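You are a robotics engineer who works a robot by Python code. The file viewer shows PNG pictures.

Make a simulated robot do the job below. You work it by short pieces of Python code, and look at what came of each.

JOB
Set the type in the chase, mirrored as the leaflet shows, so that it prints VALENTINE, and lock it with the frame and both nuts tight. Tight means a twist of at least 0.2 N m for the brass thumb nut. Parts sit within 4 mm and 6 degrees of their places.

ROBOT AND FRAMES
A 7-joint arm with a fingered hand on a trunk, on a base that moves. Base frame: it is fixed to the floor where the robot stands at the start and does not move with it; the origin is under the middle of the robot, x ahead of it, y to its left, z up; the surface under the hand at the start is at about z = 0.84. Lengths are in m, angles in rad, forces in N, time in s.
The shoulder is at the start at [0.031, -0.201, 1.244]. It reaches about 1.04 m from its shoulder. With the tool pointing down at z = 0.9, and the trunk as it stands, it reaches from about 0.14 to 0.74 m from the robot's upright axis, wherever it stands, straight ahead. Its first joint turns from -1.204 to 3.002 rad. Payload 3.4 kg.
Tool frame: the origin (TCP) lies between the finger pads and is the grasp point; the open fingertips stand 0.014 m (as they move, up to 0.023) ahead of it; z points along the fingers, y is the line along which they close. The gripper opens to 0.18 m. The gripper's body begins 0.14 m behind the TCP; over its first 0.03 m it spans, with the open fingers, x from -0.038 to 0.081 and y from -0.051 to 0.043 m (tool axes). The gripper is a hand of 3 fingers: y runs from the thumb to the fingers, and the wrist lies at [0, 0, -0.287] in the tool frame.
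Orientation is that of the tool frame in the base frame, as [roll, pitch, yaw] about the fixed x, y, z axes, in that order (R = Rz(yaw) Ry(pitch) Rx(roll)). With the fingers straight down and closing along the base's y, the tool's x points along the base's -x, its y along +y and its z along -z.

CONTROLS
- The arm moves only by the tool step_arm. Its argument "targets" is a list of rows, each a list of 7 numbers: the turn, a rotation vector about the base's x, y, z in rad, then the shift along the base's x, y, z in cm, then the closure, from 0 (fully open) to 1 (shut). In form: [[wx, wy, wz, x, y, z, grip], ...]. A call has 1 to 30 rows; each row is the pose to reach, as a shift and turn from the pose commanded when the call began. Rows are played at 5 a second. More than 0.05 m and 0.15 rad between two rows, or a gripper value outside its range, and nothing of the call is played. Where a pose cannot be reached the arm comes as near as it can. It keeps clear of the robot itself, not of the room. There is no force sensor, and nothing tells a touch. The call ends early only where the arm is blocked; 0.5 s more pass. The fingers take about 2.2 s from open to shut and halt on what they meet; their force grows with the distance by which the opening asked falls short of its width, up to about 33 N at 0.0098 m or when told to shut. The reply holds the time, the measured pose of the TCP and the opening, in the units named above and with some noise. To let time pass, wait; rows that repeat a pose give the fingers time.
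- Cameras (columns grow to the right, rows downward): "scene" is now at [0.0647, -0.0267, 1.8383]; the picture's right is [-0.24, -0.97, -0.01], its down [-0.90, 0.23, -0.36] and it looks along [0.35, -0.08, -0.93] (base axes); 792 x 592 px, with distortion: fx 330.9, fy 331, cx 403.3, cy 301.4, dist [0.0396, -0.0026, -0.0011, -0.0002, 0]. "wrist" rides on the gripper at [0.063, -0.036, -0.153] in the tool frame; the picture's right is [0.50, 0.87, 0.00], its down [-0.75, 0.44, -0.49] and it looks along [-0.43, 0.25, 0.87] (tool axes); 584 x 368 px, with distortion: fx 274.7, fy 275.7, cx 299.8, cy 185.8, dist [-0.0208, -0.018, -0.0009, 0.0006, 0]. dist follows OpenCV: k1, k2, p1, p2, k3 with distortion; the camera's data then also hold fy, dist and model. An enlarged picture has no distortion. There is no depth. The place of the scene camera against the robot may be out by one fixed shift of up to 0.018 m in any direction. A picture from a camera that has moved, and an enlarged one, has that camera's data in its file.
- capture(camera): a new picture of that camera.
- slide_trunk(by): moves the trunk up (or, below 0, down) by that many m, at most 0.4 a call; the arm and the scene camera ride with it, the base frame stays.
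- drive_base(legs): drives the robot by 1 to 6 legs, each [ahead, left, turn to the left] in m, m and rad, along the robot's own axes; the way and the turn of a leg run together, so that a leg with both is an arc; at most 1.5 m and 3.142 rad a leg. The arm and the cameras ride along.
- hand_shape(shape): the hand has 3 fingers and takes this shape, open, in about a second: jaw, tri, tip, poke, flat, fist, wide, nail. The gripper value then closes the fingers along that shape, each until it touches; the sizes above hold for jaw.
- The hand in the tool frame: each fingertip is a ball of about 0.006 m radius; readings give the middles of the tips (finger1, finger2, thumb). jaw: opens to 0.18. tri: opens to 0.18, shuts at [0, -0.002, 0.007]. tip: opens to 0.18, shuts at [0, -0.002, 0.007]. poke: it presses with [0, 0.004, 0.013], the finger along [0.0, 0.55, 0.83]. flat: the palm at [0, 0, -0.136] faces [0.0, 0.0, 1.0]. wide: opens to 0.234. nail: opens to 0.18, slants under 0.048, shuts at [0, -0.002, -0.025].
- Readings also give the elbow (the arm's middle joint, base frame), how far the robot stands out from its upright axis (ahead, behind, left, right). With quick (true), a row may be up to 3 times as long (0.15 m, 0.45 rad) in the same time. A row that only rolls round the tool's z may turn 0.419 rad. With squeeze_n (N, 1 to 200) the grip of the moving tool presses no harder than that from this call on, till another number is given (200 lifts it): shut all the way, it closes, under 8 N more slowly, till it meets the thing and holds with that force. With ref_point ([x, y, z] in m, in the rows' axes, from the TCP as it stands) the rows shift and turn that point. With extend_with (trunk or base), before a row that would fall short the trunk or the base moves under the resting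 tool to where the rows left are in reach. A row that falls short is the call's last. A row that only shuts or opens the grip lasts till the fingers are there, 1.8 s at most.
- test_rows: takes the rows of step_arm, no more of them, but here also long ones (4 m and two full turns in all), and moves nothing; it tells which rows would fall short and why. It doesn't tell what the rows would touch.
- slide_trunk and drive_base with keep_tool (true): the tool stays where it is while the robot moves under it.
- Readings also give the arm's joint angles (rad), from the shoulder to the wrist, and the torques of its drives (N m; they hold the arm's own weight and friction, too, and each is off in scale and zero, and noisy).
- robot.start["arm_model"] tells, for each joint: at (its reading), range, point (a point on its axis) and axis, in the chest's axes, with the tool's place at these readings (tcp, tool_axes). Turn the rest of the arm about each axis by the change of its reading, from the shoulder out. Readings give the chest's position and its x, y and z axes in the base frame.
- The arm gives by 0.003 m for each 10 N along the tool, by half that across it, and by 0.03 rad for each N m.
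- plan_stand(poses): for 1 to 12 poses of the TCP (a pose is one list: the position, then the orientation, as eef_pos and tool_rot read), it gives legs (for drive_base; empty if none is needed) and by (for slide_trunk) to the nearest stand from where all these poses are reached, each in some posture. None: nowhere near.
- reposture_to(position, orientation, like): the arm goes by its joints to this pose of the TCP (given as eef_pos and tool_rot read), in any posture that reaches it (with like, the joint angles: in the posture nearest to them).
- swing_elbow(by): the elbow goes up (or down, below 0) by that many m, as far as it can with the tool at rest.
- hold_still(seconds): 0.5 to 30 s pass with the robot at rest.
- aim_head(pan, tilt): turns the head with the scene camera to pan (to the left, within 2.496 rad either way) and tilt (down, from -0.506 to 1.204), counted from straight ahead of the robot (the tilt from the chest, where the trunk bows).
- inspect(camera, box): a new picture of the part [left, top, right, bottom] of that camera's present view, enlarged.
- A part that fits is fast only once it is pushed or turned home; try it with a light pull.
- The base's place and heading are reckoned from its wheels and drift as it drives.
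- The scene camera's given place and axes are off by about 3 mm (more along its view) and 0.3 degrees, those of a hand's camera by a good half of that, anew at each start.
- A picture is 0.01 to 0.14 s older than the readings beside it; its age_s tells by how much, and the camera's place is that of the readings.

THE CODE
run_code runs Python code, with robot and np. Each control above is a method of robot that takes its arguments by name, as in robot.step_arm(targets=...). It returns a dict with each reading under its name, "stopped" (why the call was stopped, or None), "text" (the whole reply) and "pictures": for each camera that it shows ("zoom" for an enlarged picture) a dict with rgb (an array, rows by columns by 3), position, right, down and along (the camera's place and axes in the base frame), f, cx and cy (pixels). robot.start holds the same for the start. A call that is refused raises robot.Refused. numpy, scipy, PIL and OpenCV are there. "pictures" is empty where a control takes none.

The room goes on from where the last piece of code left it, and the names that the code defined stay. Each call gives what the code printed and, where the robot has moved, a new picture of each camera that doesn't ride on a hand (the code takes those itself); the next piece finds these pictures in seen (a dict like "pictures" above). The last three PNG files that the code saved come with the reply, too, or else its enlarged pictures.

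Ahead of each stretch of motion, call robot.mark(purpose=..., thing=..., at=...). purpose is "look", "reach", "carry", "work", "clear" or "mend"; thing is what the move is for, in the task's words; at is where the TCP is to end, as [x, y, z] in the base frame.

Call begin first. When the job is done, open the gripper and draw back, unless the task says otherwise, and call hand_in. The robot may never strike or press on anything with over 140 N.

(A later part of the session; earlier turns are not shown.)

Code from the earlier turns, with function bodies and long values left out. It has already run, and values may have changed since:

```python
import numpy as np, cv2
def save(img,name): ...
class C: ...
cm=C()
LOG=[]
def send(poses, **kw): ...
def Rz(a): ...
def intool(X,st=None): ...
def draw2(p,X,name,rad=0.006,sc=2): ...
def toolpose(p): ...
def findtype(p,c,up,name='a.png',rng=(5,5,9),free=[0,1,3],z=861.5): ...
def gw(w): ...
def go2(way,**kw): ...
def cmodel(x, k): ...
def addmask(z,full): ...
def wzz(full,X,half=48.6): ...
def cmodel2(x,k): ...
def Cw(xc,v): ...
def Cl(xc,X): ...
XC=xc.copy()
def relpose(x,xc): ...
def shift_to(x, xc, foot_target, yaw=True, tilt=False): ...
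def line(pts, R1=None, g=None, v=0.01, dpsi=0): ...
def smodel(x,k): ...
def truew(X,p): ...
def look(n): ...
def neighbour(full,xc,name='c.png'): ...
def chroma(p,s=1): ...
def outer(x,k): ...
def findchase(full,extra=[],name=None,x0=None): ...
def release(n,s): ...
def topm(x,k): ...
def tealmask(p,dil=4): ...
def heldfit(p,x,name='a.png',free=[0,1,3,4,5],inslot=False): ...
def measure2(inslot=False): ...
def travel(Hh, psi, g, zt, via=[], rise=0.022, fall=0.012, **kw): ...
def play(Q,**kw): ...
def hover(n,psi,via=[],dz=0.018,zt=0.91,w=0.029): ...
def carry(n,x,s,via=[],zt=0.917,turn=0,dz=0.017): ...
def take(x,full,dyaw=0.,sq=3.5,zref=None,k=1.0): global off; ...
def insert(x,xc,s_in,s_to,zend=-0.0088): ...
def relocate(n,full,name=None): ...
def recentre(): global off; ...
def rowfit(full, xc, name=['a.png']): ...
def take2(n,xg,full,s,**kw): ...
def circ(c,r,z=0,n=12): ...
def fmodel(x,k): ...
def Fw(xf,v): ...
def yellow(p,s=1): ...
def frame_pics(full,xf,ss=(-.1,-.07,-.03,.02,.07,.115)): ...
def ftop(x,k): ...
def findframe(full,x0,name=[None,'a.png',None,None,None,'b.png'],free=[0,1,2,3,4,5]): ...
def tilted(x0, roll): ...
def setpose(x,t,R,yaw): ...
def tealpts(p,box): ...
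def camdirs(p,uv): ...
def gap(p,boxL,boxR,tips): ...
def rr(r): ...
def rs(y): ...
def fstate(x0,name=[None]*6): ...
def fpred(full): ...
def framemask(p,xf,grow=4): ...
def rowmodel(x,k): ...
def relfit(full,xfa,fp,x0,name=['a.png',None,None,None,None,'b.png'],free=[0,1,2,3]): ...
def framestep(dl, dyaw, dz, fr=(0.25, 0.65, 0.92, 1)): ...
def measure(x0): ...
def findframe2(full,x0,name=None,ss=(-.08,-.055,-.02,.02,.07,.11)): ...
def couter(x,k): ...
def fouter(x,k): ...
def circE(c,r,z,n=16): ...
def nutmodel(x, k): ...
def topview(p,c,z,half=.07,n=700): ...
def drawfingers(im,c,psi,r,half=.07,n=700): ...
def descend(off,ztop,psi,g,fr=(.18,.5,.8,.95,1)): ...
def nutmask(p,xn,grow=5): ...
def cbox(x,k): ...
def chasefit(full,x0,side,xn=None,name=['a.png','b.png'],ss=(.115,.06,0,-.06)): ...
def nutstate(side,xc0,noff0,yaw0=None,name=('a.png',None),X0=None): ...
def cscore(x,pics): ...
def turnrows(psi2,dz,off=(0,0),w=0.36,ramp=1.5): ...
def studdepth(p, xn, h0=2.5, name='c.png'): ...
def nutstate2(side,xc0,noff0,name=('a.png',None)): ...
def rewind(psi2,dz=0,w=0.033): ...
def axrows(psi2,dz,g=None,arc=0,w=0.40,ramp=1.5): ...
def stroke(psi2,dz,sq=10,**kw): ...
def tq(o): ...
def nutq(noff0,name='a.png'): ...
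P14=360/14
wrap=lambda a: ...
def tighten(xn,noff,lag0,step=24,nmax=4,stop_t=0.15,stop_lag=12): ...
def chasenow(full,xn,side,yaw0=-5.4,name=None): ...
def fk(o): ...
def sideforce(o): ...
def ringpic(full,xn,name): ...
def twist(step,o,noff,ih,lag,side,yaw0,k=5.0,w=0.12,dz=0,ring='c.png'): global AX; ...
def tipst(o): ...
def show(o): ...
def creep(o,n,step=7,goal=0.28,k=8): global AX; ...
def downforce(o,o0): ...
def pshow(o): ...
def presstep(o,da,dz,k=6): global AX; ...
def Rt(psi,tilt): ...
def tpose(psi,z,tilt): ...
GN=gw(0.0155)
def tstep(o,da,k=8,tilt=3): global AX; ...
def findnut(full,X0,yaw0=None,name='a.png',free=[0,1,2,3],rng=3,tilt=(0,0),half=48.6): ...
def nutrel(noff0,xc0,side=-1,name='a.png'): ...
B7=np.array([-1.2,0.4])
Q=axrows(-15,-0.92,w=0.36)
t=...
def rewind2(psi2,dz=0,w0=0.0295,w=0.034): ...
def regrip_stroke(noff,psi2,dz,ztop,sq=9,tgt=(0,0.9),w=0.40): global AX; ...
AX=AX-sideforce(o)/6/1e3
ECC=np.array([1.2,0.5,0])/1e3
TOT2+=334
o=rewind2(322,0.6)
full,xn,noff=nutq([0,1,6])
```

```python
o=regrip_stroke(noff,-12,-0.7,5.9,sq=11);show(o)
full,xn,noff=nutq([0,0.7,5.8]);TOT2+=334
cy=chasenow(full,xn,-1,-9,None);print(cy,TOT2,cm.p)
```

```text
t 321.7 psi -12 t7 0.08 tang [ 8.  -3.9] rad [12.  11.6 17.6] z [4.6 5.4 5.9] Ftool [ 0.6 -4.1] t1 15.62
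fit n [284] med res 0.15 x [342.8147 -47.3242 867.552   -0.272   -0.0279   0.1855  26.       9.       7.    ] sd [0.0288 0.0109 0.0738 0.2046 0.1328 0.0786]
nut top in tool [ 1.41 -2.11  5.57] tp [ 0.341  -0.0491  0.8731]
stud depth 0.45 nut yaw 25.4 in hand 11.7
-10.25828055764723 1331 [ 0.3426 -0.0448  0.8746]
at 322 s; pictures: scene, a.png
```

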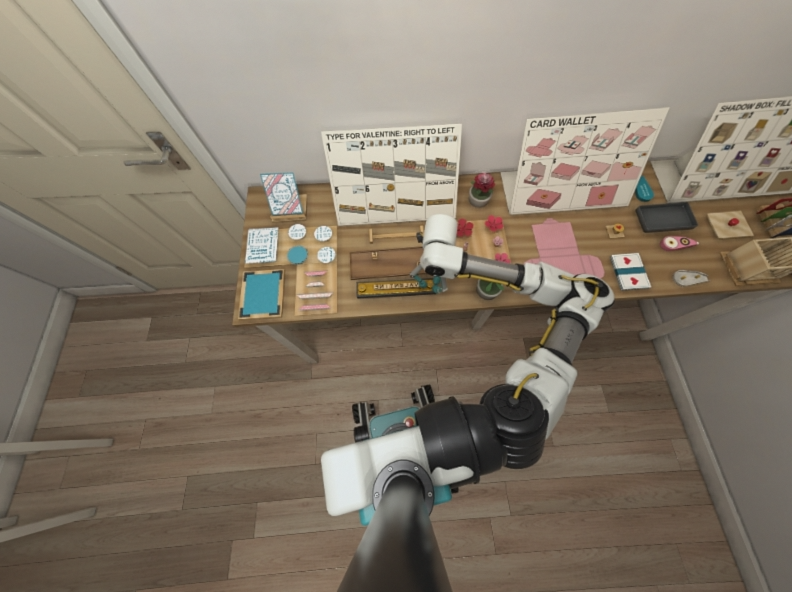

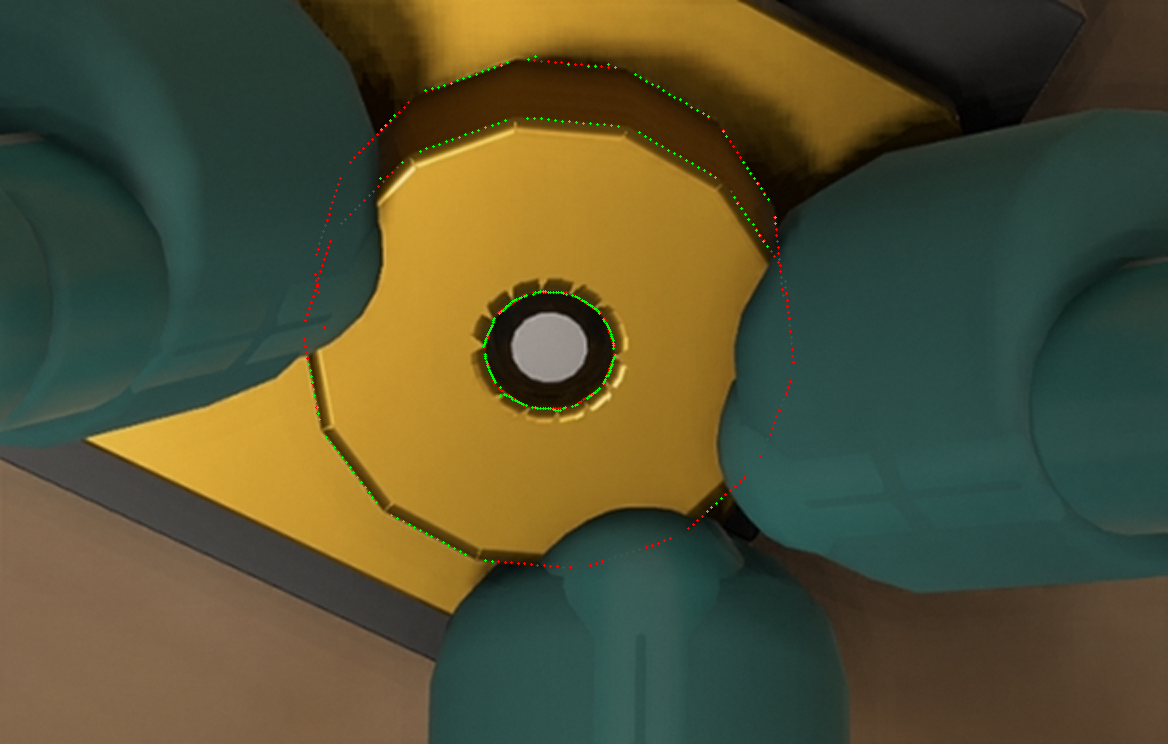

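```python
TOT2=1281
o=rewind2(240,0.9,w0=0.031)
full,xn,noff=nutq([0,1,6.5]);show(o);ringpic(full,xn,'c.png');print(cm.p)
```

```text
fit n [406] med res 0.14 x [341.5973 -43.9482 867.1998   0.3864   0.1761  -0.1287  26.       9.       7.    ] sd [0.0068 0.0236 0.0528 0.1585 0.0821 0.0778]
nut top in tool [-0.06  0.93  6.53] tp [ 0.3424 -0.0445  0.8737]
stud depth 0.4 nut yaw 0.4 in hand 17.5
t 325.3 psi 240 t7 0.00 tang [0.8 0.1] rad [23.8 22.2 22.4] z [7.4 6.8 6.6] Ftool [0.5 0.1] t1 15.92
[ 0.3447 -0.0448  0.8755]
at 325 s; pictures: scene, a.png, c.png
```

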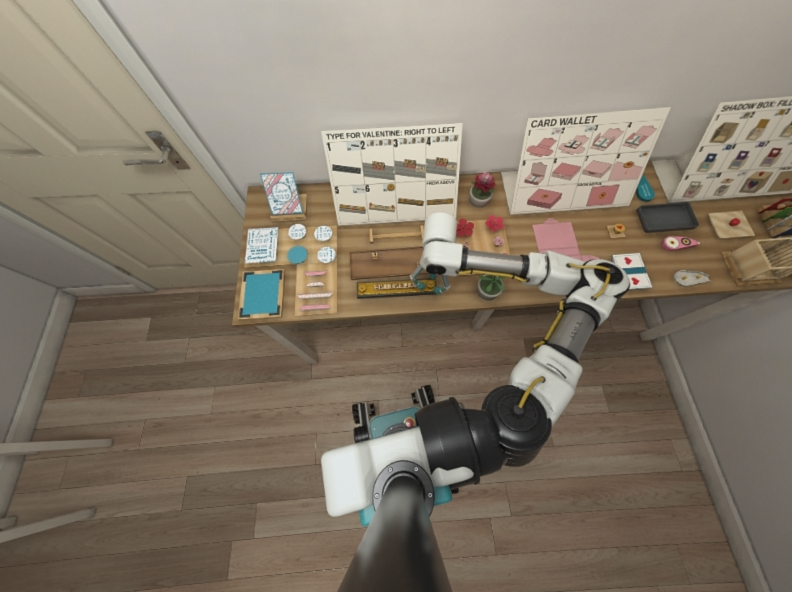

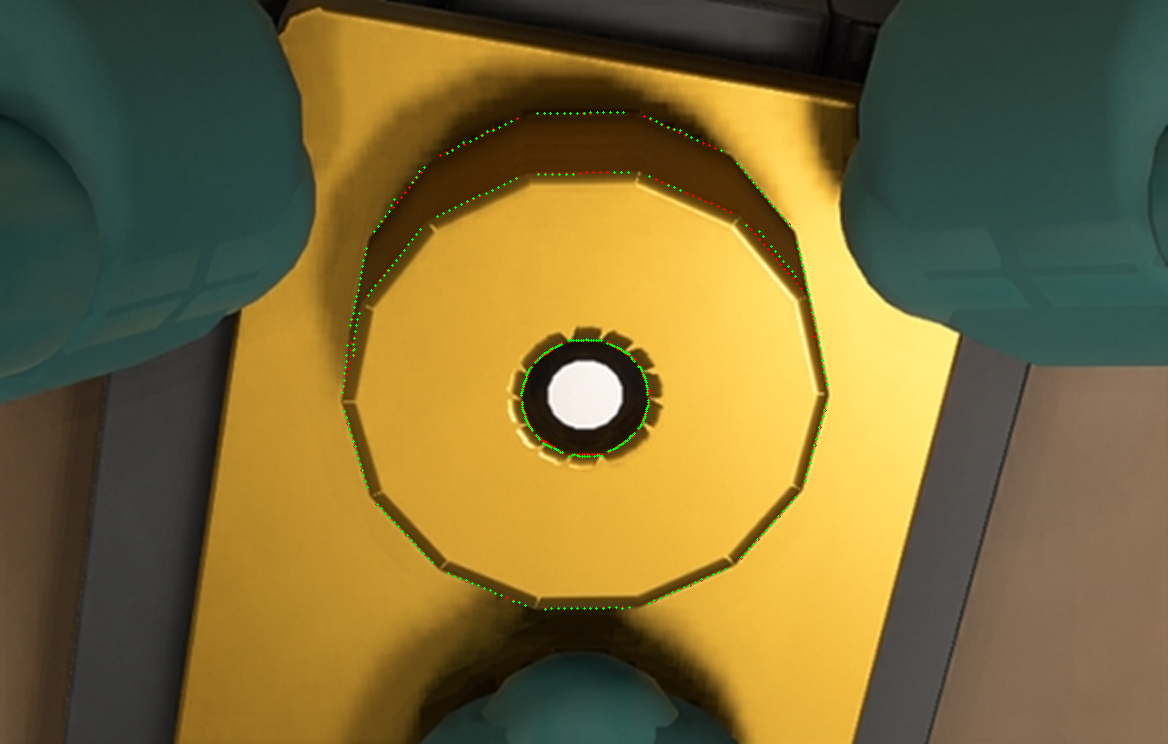

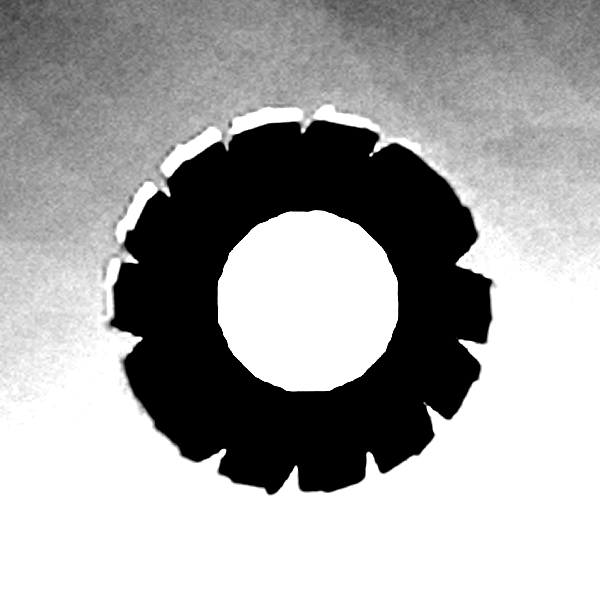

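```python
ih=xn[3]-cm.psi;lag=0
o=regrip_stroke(noff,160,-0.1,6.25,sq=14,w=0.148)
def chk(o,noff,ih,lag,name):
    s,r,z,F=show(o);full,xn,noff=nutq(noff,name)
    lag+=(xn[3]-cm.psi-ih+6)%P14-6;ih=xn[3]-cm.psi;print('   lag %.1f'%lag)
    ok=o['joint torques'][6]<0.15 and abs(s).max()<4 and z.min()>4.5 and np.hypot(*F)<5 and lag<16
    return full,xn,noff,ih,lag,ok
full,xn,noff,ih,lag,ok=chk(o,[0,1,5.8],ih,lag,'a.png')
for a,nm in((120,'b.png'),(92,'c.png')):
    if not ok: break
    AX=AX-sideforce(o)/5/1e3
    o=play(axrows(a,-0.05,w=0.13,ramp=1))
    full,xn,noff,ih,lag,ok=chk(o,noff,ih,lag,nm)
```

```text
t 328.7 psi 160 t7 0.11 tang [-1.5 -6.8] rad [14.7 11.7 12.5] z [5.6 5.2 5.5] Ftool [ 2.6 -2.6] t1 14.81
fit n [235] med res 0.16 x [344.7407 -44.6524 867.2262   6.1682  -0.0906  -0.0409  26.       9.       7.    ] sd [0.0348 0.0115 0.0827 0.2536 0.1896 0.1079]
nut top in tool [1.15 0.64 6.  ] tp [ 0.3456 -0.0457  0.8732]
stud depth 0.4 nut yaw 6.2 in hand 0.5
   lag 8.6
at 329 s; pictures: scene, a.png
```

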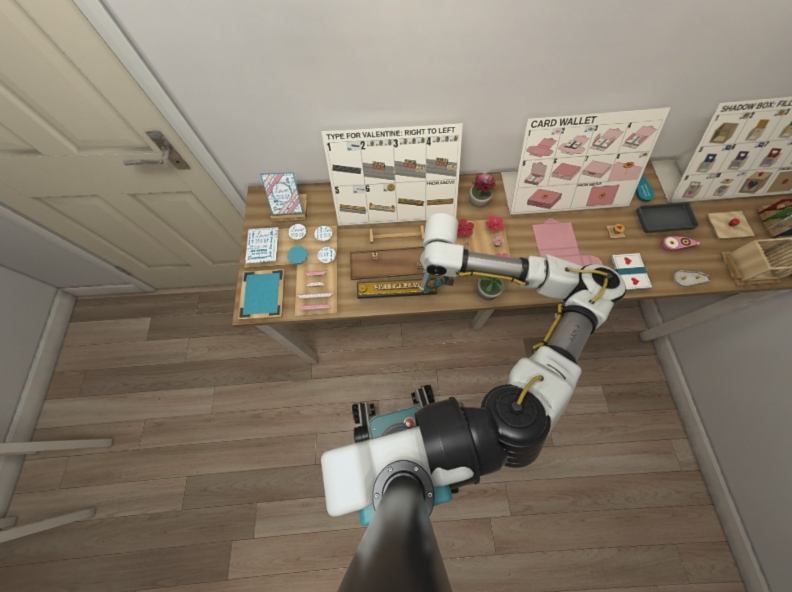

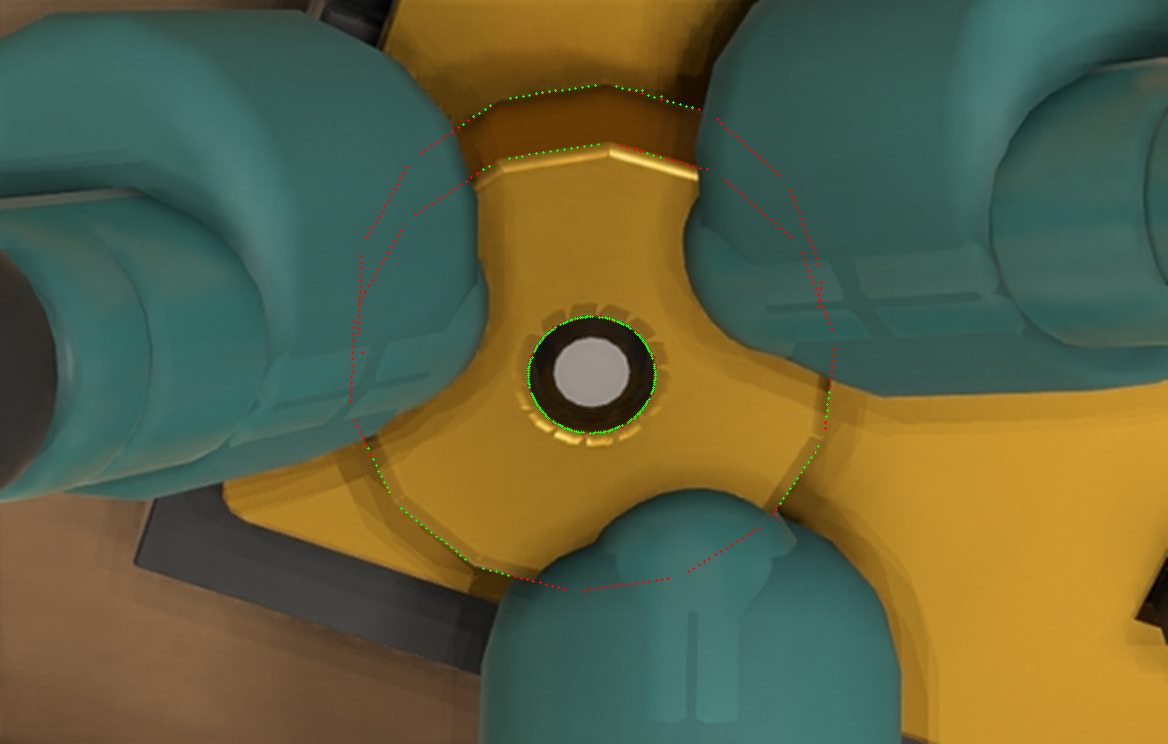

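```python
ringpic(full,xn,'c.png');print(xn[3]%P14)
for s_ in (0.1,):
    pics,_=chasefit(full,np.r_[xn[:2]-(Rz(-10.3)@np.array([0,-110,0]))[:2],xn[2]-11.8,-10.3,0,0,XC[6:]],-1,xn)
print(chasenow(full,xn,-1,-9,'b.png'))
```

```text
6.168217577686585
-10.280216803005839
at 329 s; pictures: c.png, b.png
```

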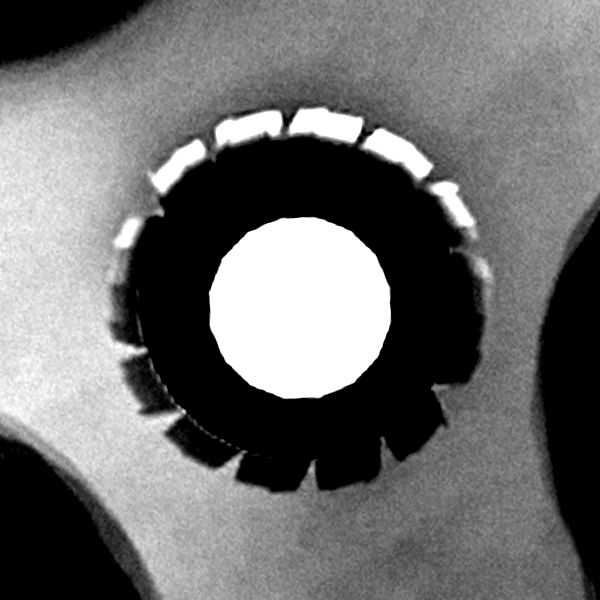

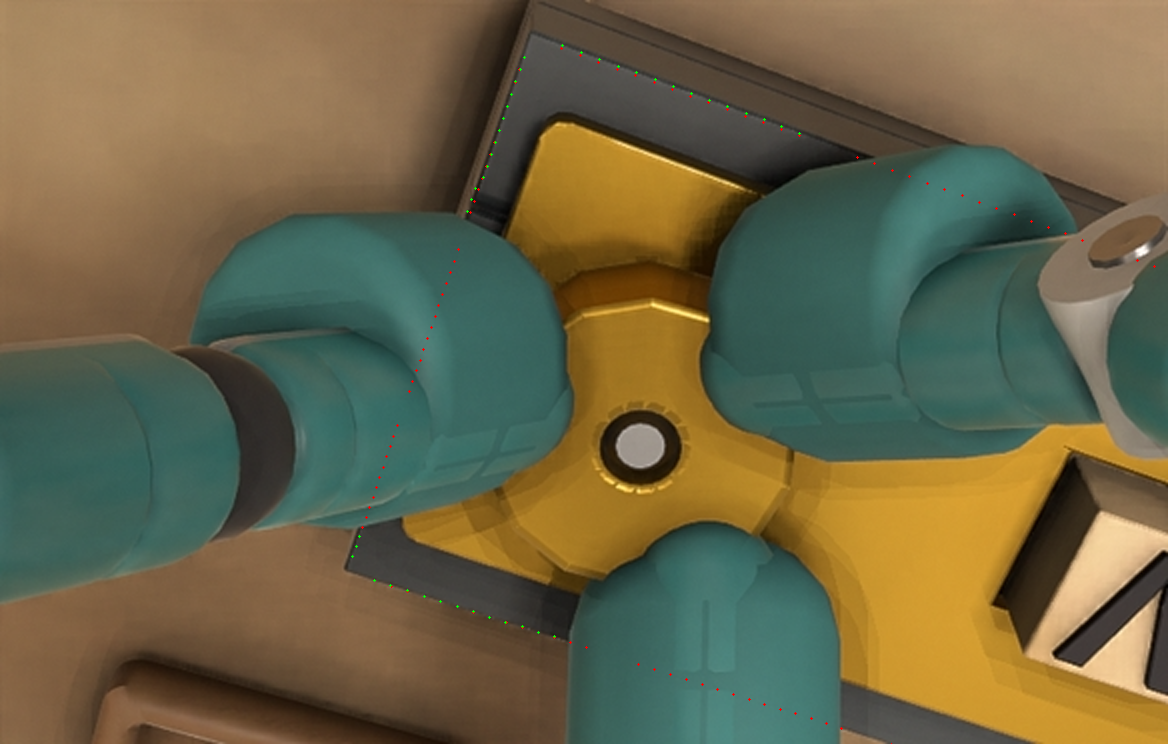

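```python
TOT2=1327
robot.mark(purpose='reach',thing='second thumb nut',at=[float(AX[0]),float(AX[1]),0.8745])
zg=cm.p[2]-.0002
def regrip_tilt(psi2,zg,tilt0):
    ps0=cm.psi;n=int(np.ceil(abs(psi2-ps0)/8.0))+1;rows=[(cm.p,cm.R,gw(0.031))]
    for i in range(1,n+1):
        f=np.clip((i-.5)/(n-1),0,1) if i<n else 1
        lift=.004*min(1,i/1.5,(n-i)/1.5)
        rows.append(tpose(ps0+(psi2-ps0)*f,zg+lift,tilt0+(3-tilt0)*i/n)+(gw(0.034),))
    o=send(rows);cm.psi=psi2;return o
o=regrip_tilt(78,zg,0)
full,xn,noff=nutq([0,0.9,6.0]);show(o);ringpic(full,xn,'c.png');print(o['eef_pos'],cm.p)
```

```text
fit n [394] med res 0.15 x [344.2868 -46.4411 866.9098  -4.0619   0.0547   0.2586  26.       9.       7.    ] sd [0.01   0.0197 0.0547 0.1627 0.0862 0.0927]
nut top in tool [0.62 0.34 6.12] tp [ 0.3439 -0.0473  0.873 ]
stud depth 0.35 nut yaw 21.7 in hand 20.8
t 332.6 psi 78 t7 -0.08 tang [ 0.4 -0.5] rad [23.  22.7 23.8] z [6.9 7.  7.8] Ftool [ 0.1 -1.2] t1 15.01
[0.3429, -0.0481, 0.8763] [ 0.343  -0.0469  0.8749]
at 333 s; pictures: scene, a.png, c.png
```

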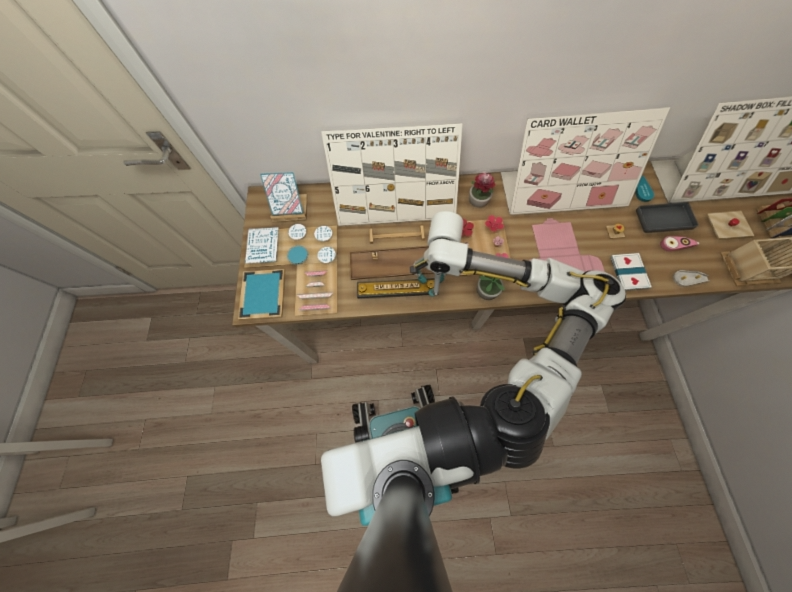

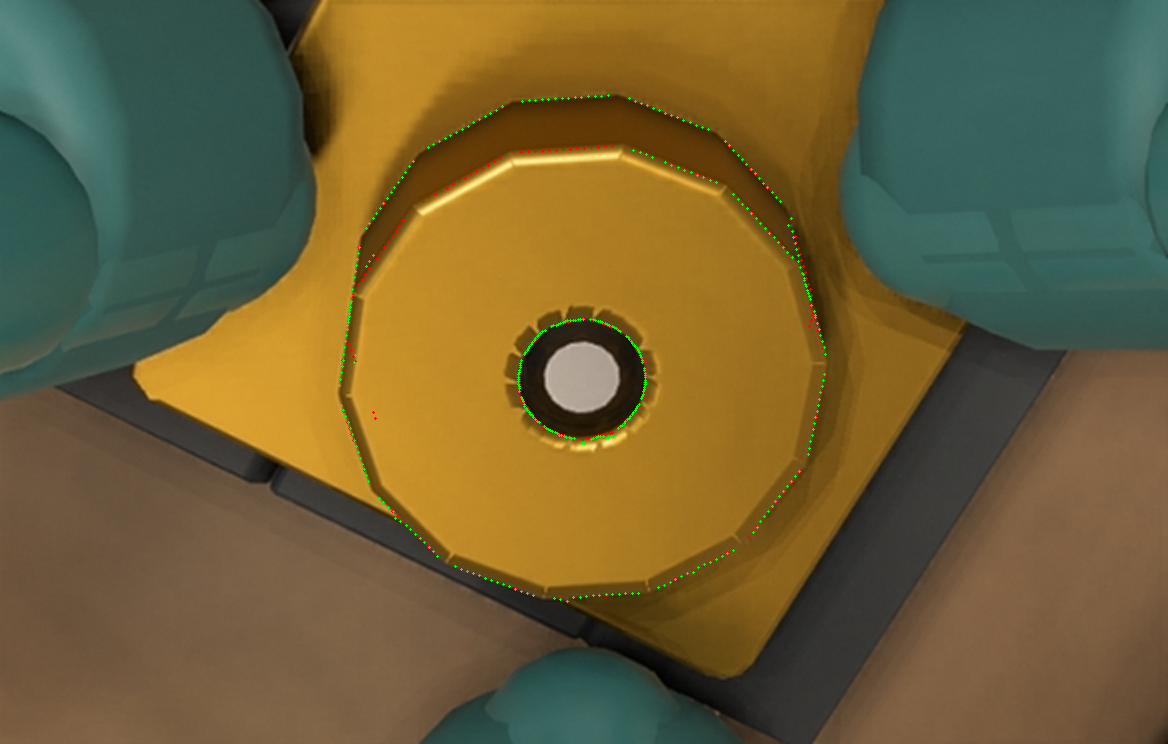

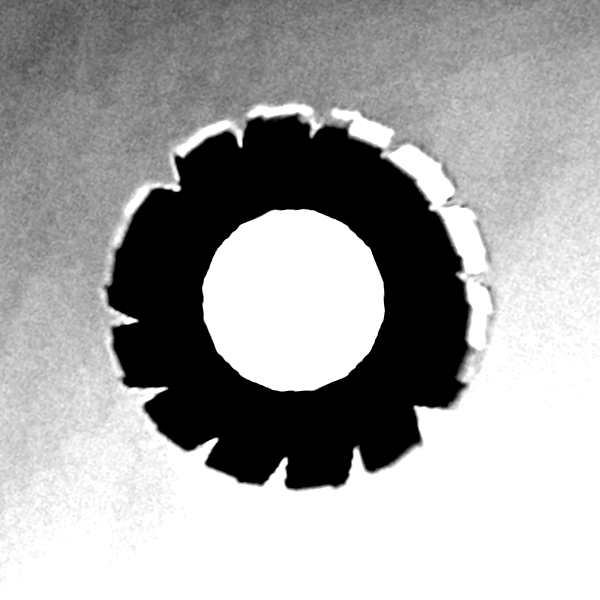

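```python
robot.mark(purpose='work',thing='second thumb nut',at=[float(v) for v in cm.p])
def tiltgrip(noff,ztop=5.35,sq=15):
    global AX
    AX=AX+(cm.R@np.array([noff[0]-0.2,noff[1]-0.9,0])/1e3)[:2];zg=cm.p[2]-(noff[2]-ztop)/1e3
    p,R=tpose(cm.psi,zg,3)
    o=send([(p,R,cm.g),(p,R,GN),(p,R,GN)],squeeze_n=sq);show(o);return o
def tiltturn(o,pmin=22):
    while cm.psi>pmin:
        t=o['joint torques'][6];da=8.3 if t<0.13 else (6 if t<0.2 else 4)
        o=tstep(o,da);s,r,z,F=show(o)
        if o['joint torques'][6]>=0.29 or abs(s).max()>5.8 or s.max()>3 or z.min()<4.3 or r.mean()<14 or np.hypot(*F)>6: break
    return o
o=tiltgrip(noff);o=tiltturn(o)
full,xn,noff=nutq([1,1,5.3]);ringpic(full,xn,'c.png');
```

```text
t 334.1 psi 78 t7 -0.07 tang [1.  2.4] rad [14.4 12.6 12. ] z [6.1 6.3 6. ] Ftool [ 1.5 -1.2] t1 14.08
t 334.9 psi 70 t7 0.04 tang [-0.3  1. ] rad [14.5 12.3 12. ] z [5.9 5.7 6. ] Ftool [ 2.4 -0.1] t1 14.67
fit n [214] med res 0.17 x [345.1176 -46.2335 867.3556  -3.761   -0.2705   0.0699  26.       9.       7.    ] sd [0.0122 0.0344 0.0854 0.278  0.1621 0.218 ]
nut top in tool [1.6  0.82 5.82] tp [ 0.3438 -0.0478  0.8731]
stud depth 0.35 nut yaw 22.0 in hand 3.7
at 335 s; pictures: scene, a.png, c.png
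```

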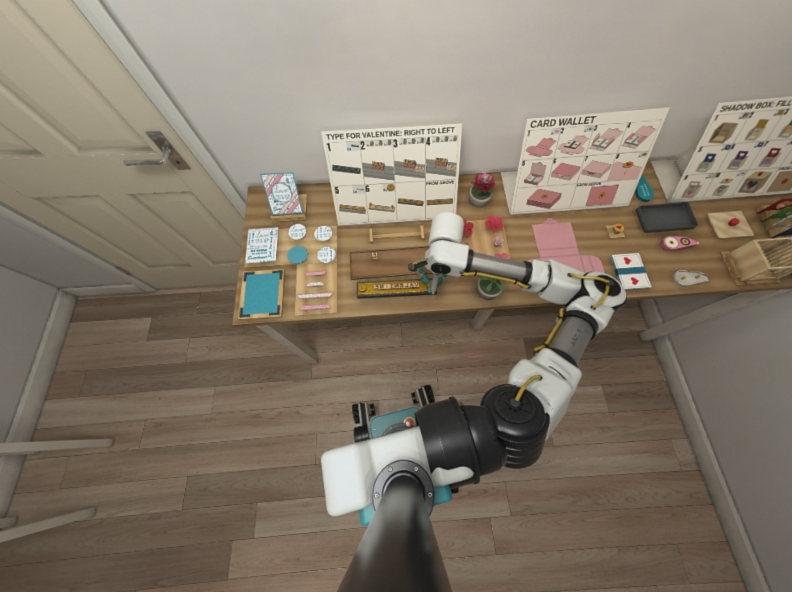

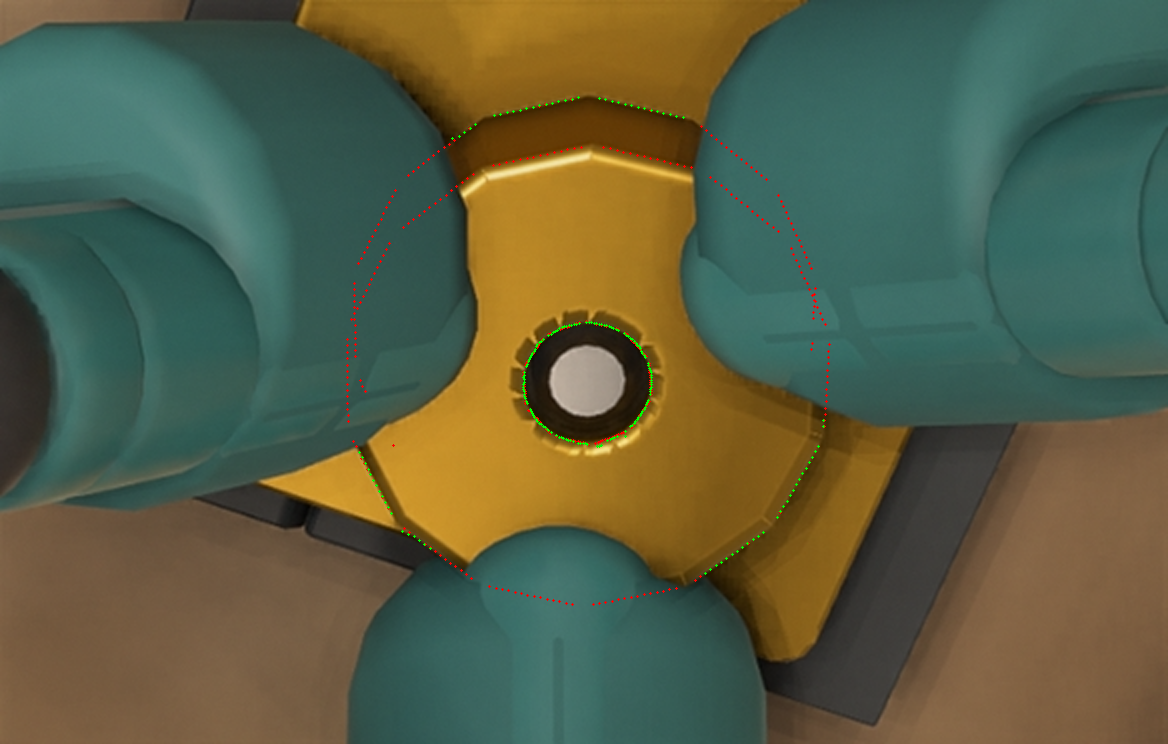

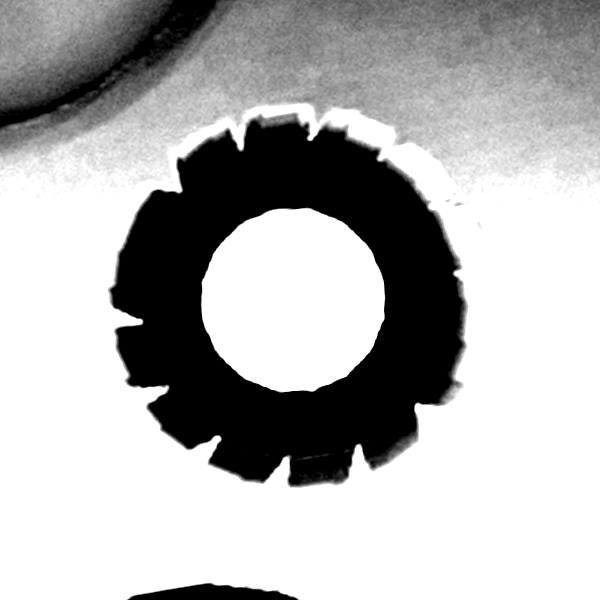

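```python
print([ (x['time_s'],x['width']) for x in LOG[-12:]])
def tiltturn(o,pmin=22,n=9):
    for i in range(n):
        if cm.psi<=pmin: break
        t=o['joint torques'][6];da=8.3 if t<0.13 else (6 if t<0.2 else 4)
        o=tstep(o,da);s,r,z,F=show(o)
        if o['joint torques'][6]>=0.29 or abs(s).max()>6.5 or z.min()<3.8 or np.hypot(*F)>6: break
    return o
o=tiltturn(o,n=3);print(o['width'])
full,xn,noff=nutq(noff);ringpic(full,xn,'c.png');
```

```text
[(293.1, 0.0219), (297.9, 0.0352), (303.0, 0.0262), (307.3, 0.0332), (312.2, 0.0231), (316.8, 0.0351), (321.7, 0.0267), (325.3, 0.034), (328.7, 0.0197), (332.6, 0.0345), (334.1, 0.0198), (334.9, 0.0198)]
t 335.8 psi 61 t7 0.20 tang [-2.2 -1.6] rad [15.2 13.  12. ] z [7.1 6.3 6. ] Ftool [ 3.6 -0.3] t1 15.83
t 336.6 psi 57 t7 0.04 tang [0.5 2. ] rad [15.5 11.1 10.8] z [6.7 5.2 4.7] Ftool [-2.5  0.7] t1 15.95
t 337.5 psi 49 t7 0.12 tang [-1.7  0.5] rad [16.3 10.1 10.8] z [6.6 4.4 4.7] Ftool [ 4.2 -0.2] t1 14.51
0.0194
fit n [211] med res 0.17 x [344.1074 -45.7352 867.1406  10.1234  -0.1112   0.361   26.       9.       7.    ] sd [0.0105 0.0384 0.0984 0.27   0.1427 0.2291]
nut top in tool [2.86 1.41 6.62] tp [ 0.3411 -0.0473  0.8737]
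stud depth 0.35 nut yaw 10.1 in hand 12.5
at 337 s; pictures: scene, a.png, c.png
```

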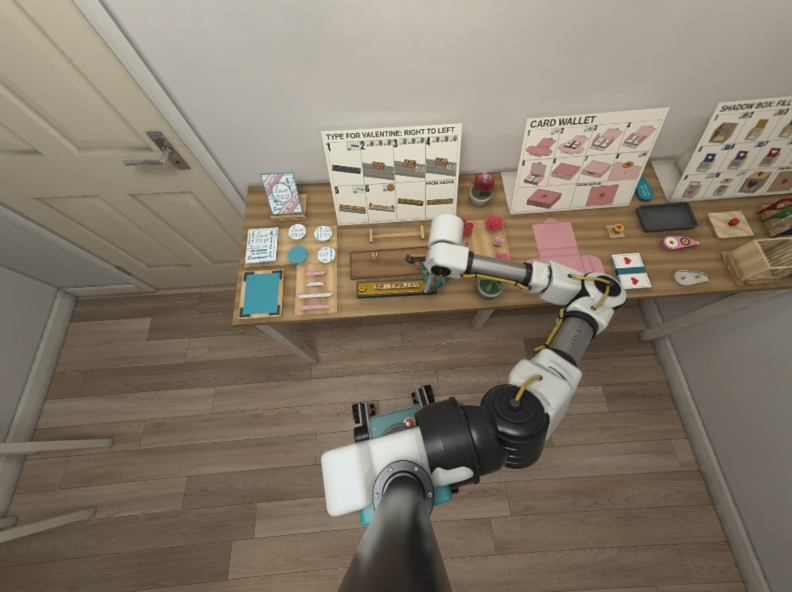

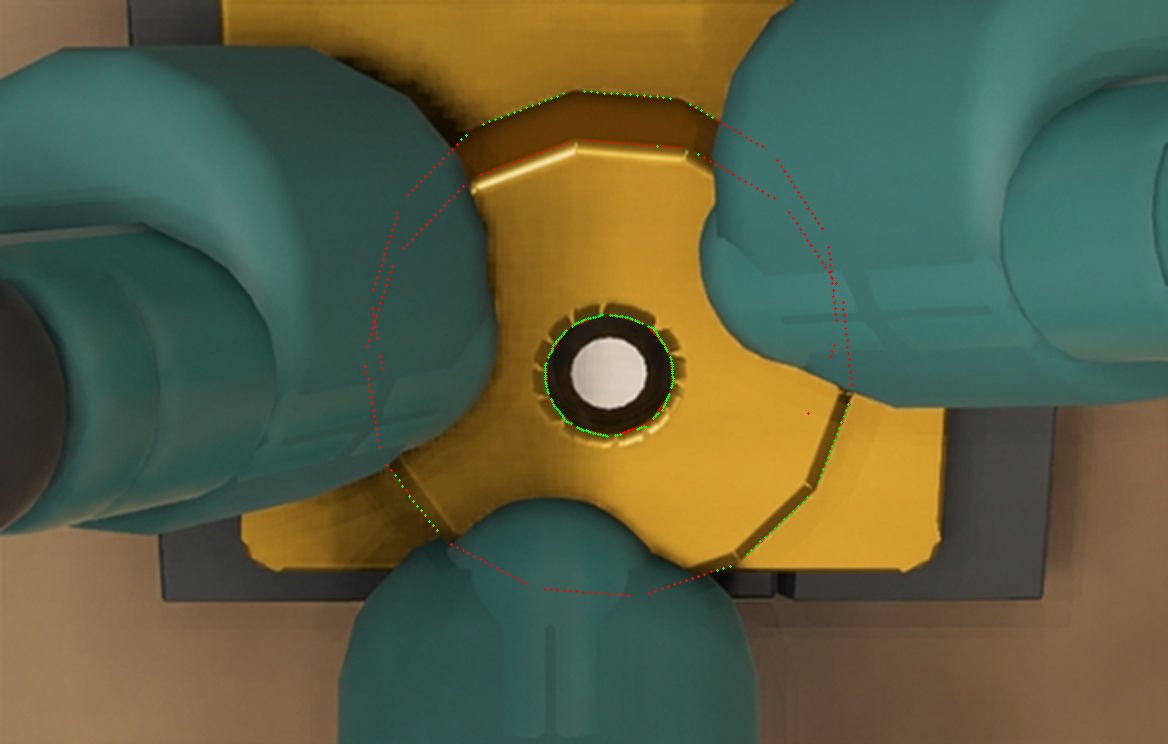

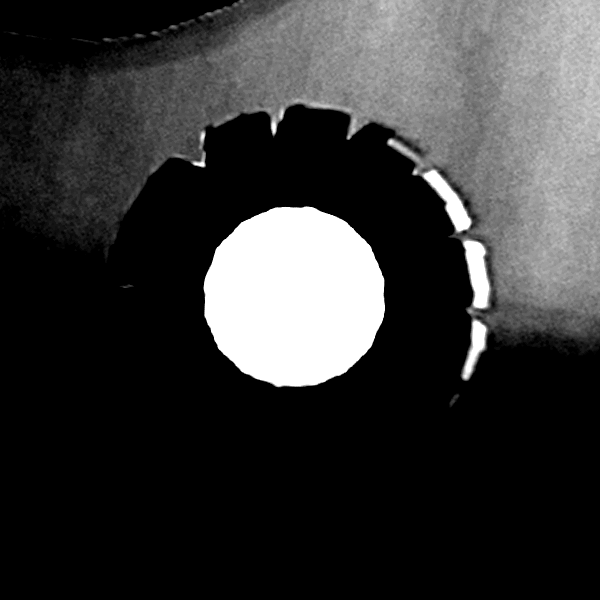

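```python
print(cm.p, cm.psi, cm.g, AX, ECC, GN)
o=robot.capture(camera='wrist')
print(o['text'])
save(o['pictures']['wrist']['rgb'],'w.png') if False else None
from PIL import Image
Image.fromarray(o['pictures']['wrist']['rgb']).resize((1168,736)).save('w.png')
```

```text
[ 0.3419 -0.0465  0.8742] 49.10000000000001 0.9138888888888889 [ 0.3431 -0.0456] [0.0012 0.0005 0.    ] 0.9138888888888889
taken
at 337 s; pictures: w.png
```

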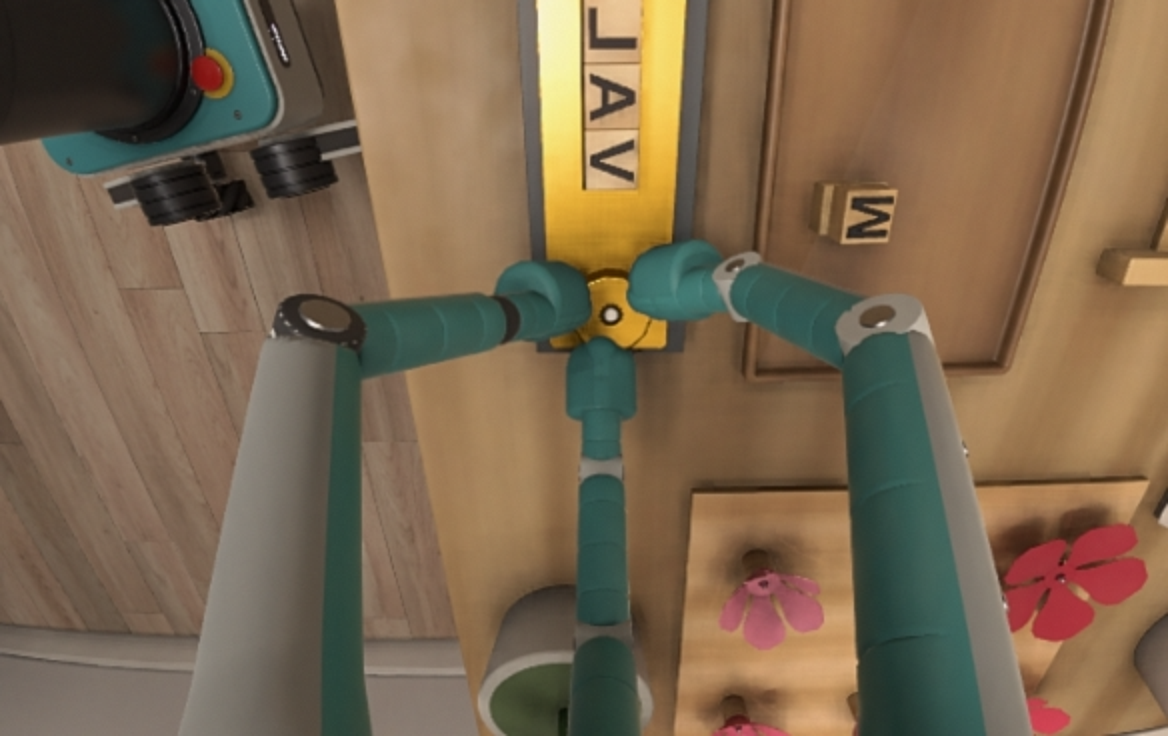

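```python
robot.mark(purpose='work',thing='second thumb nut',at=[0.343,-0.046,0.873])
AX=np.array([0.3435,-0.0455])
o=regrip_tilt(72,0.8750,3);show(o)
full,xn,noff=nutq((0.5,0.9,6.3),'a.png')
print(noff)
```

```text
t 339.6 psi 72 t7 -0.08 tang [0.7 0. ] rad [23.7 23.7 24.1] z [6.8 6.8 6.7] Ftool [ 0.2 -0.3] t1 15.7
fit n [382] med res 0.14 x [345.4516 -46.3118 866.8287   5.1296   0.0419  -0.0153  26.       9.       7.    ] sd [0.0097 0.0197 0.0523 0.1627 0.0869 0.0964]
nut top in tool [1.3  1.72 6.01] tp [ 0.3435 -0.0473  0.8728]
stud depth 0.25 nut yaw 5.1 in hand 10.3
[1.2988 1.7224 6.0074]
at 340 s; pictures: scene, a.png
```

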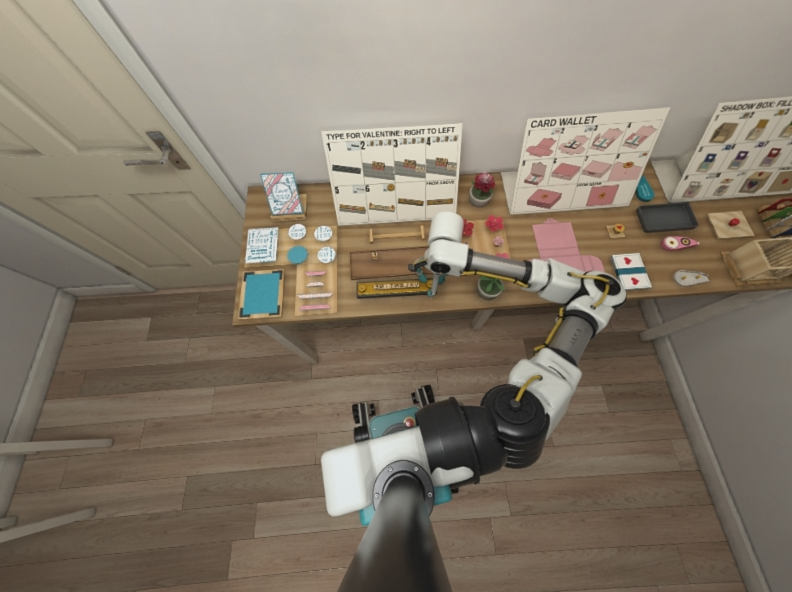

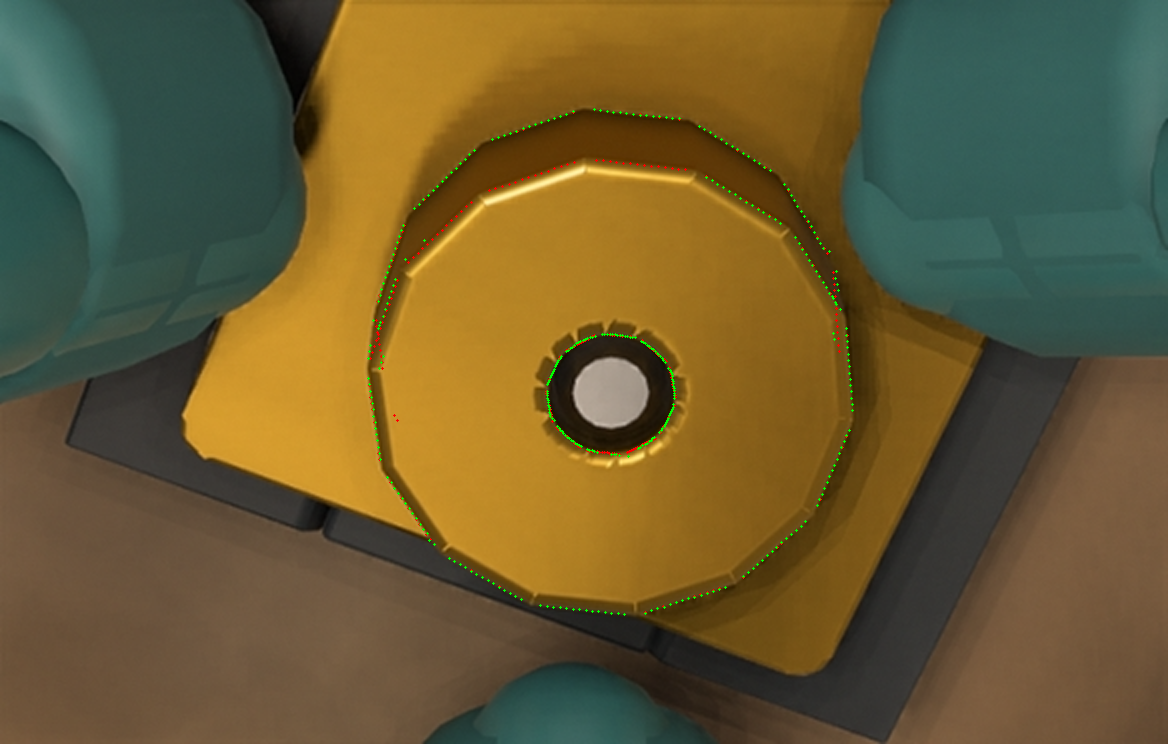

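```python
o=tiltgrip(noff,ztop=3.8,sq=15)
print(o['eef_pos'],cm.p,o['joint torques'])
full,xn2,noff2=nutq((0.2,0.9,5.3),'a.png')
```

```text
t 341.2 psi 72 t7 -0.10 tang [ 2.1 -2.5] rad [13.9 13.7 10.8] z [5.4 6.2 4.1] Ftool [ 0.6 -3.9] t1 10.31
[0.3437, -0.046, 0.8788] [ 0.3439 -0.0461  0.8728] [10.31, 4.36, 4.35, 1.04, 0.38, 0.08, -0.1]
fit n [209] med res 0.29 x [345.885  -44.6218 870.9387  11.5852  -2.5201  -0.4622  26.       9.       7.    ] sd [0.023  0.0756 0.2188 0.3896 0.1646 0.2785]
nut top in tool [1.2  0.16 5.29] tp [ 0.3454 -0.046   0.8762]
stud depth 0.7 nut yaw 11.6 in hand 16.7
at 341 s; pictures: scene, a.png
```

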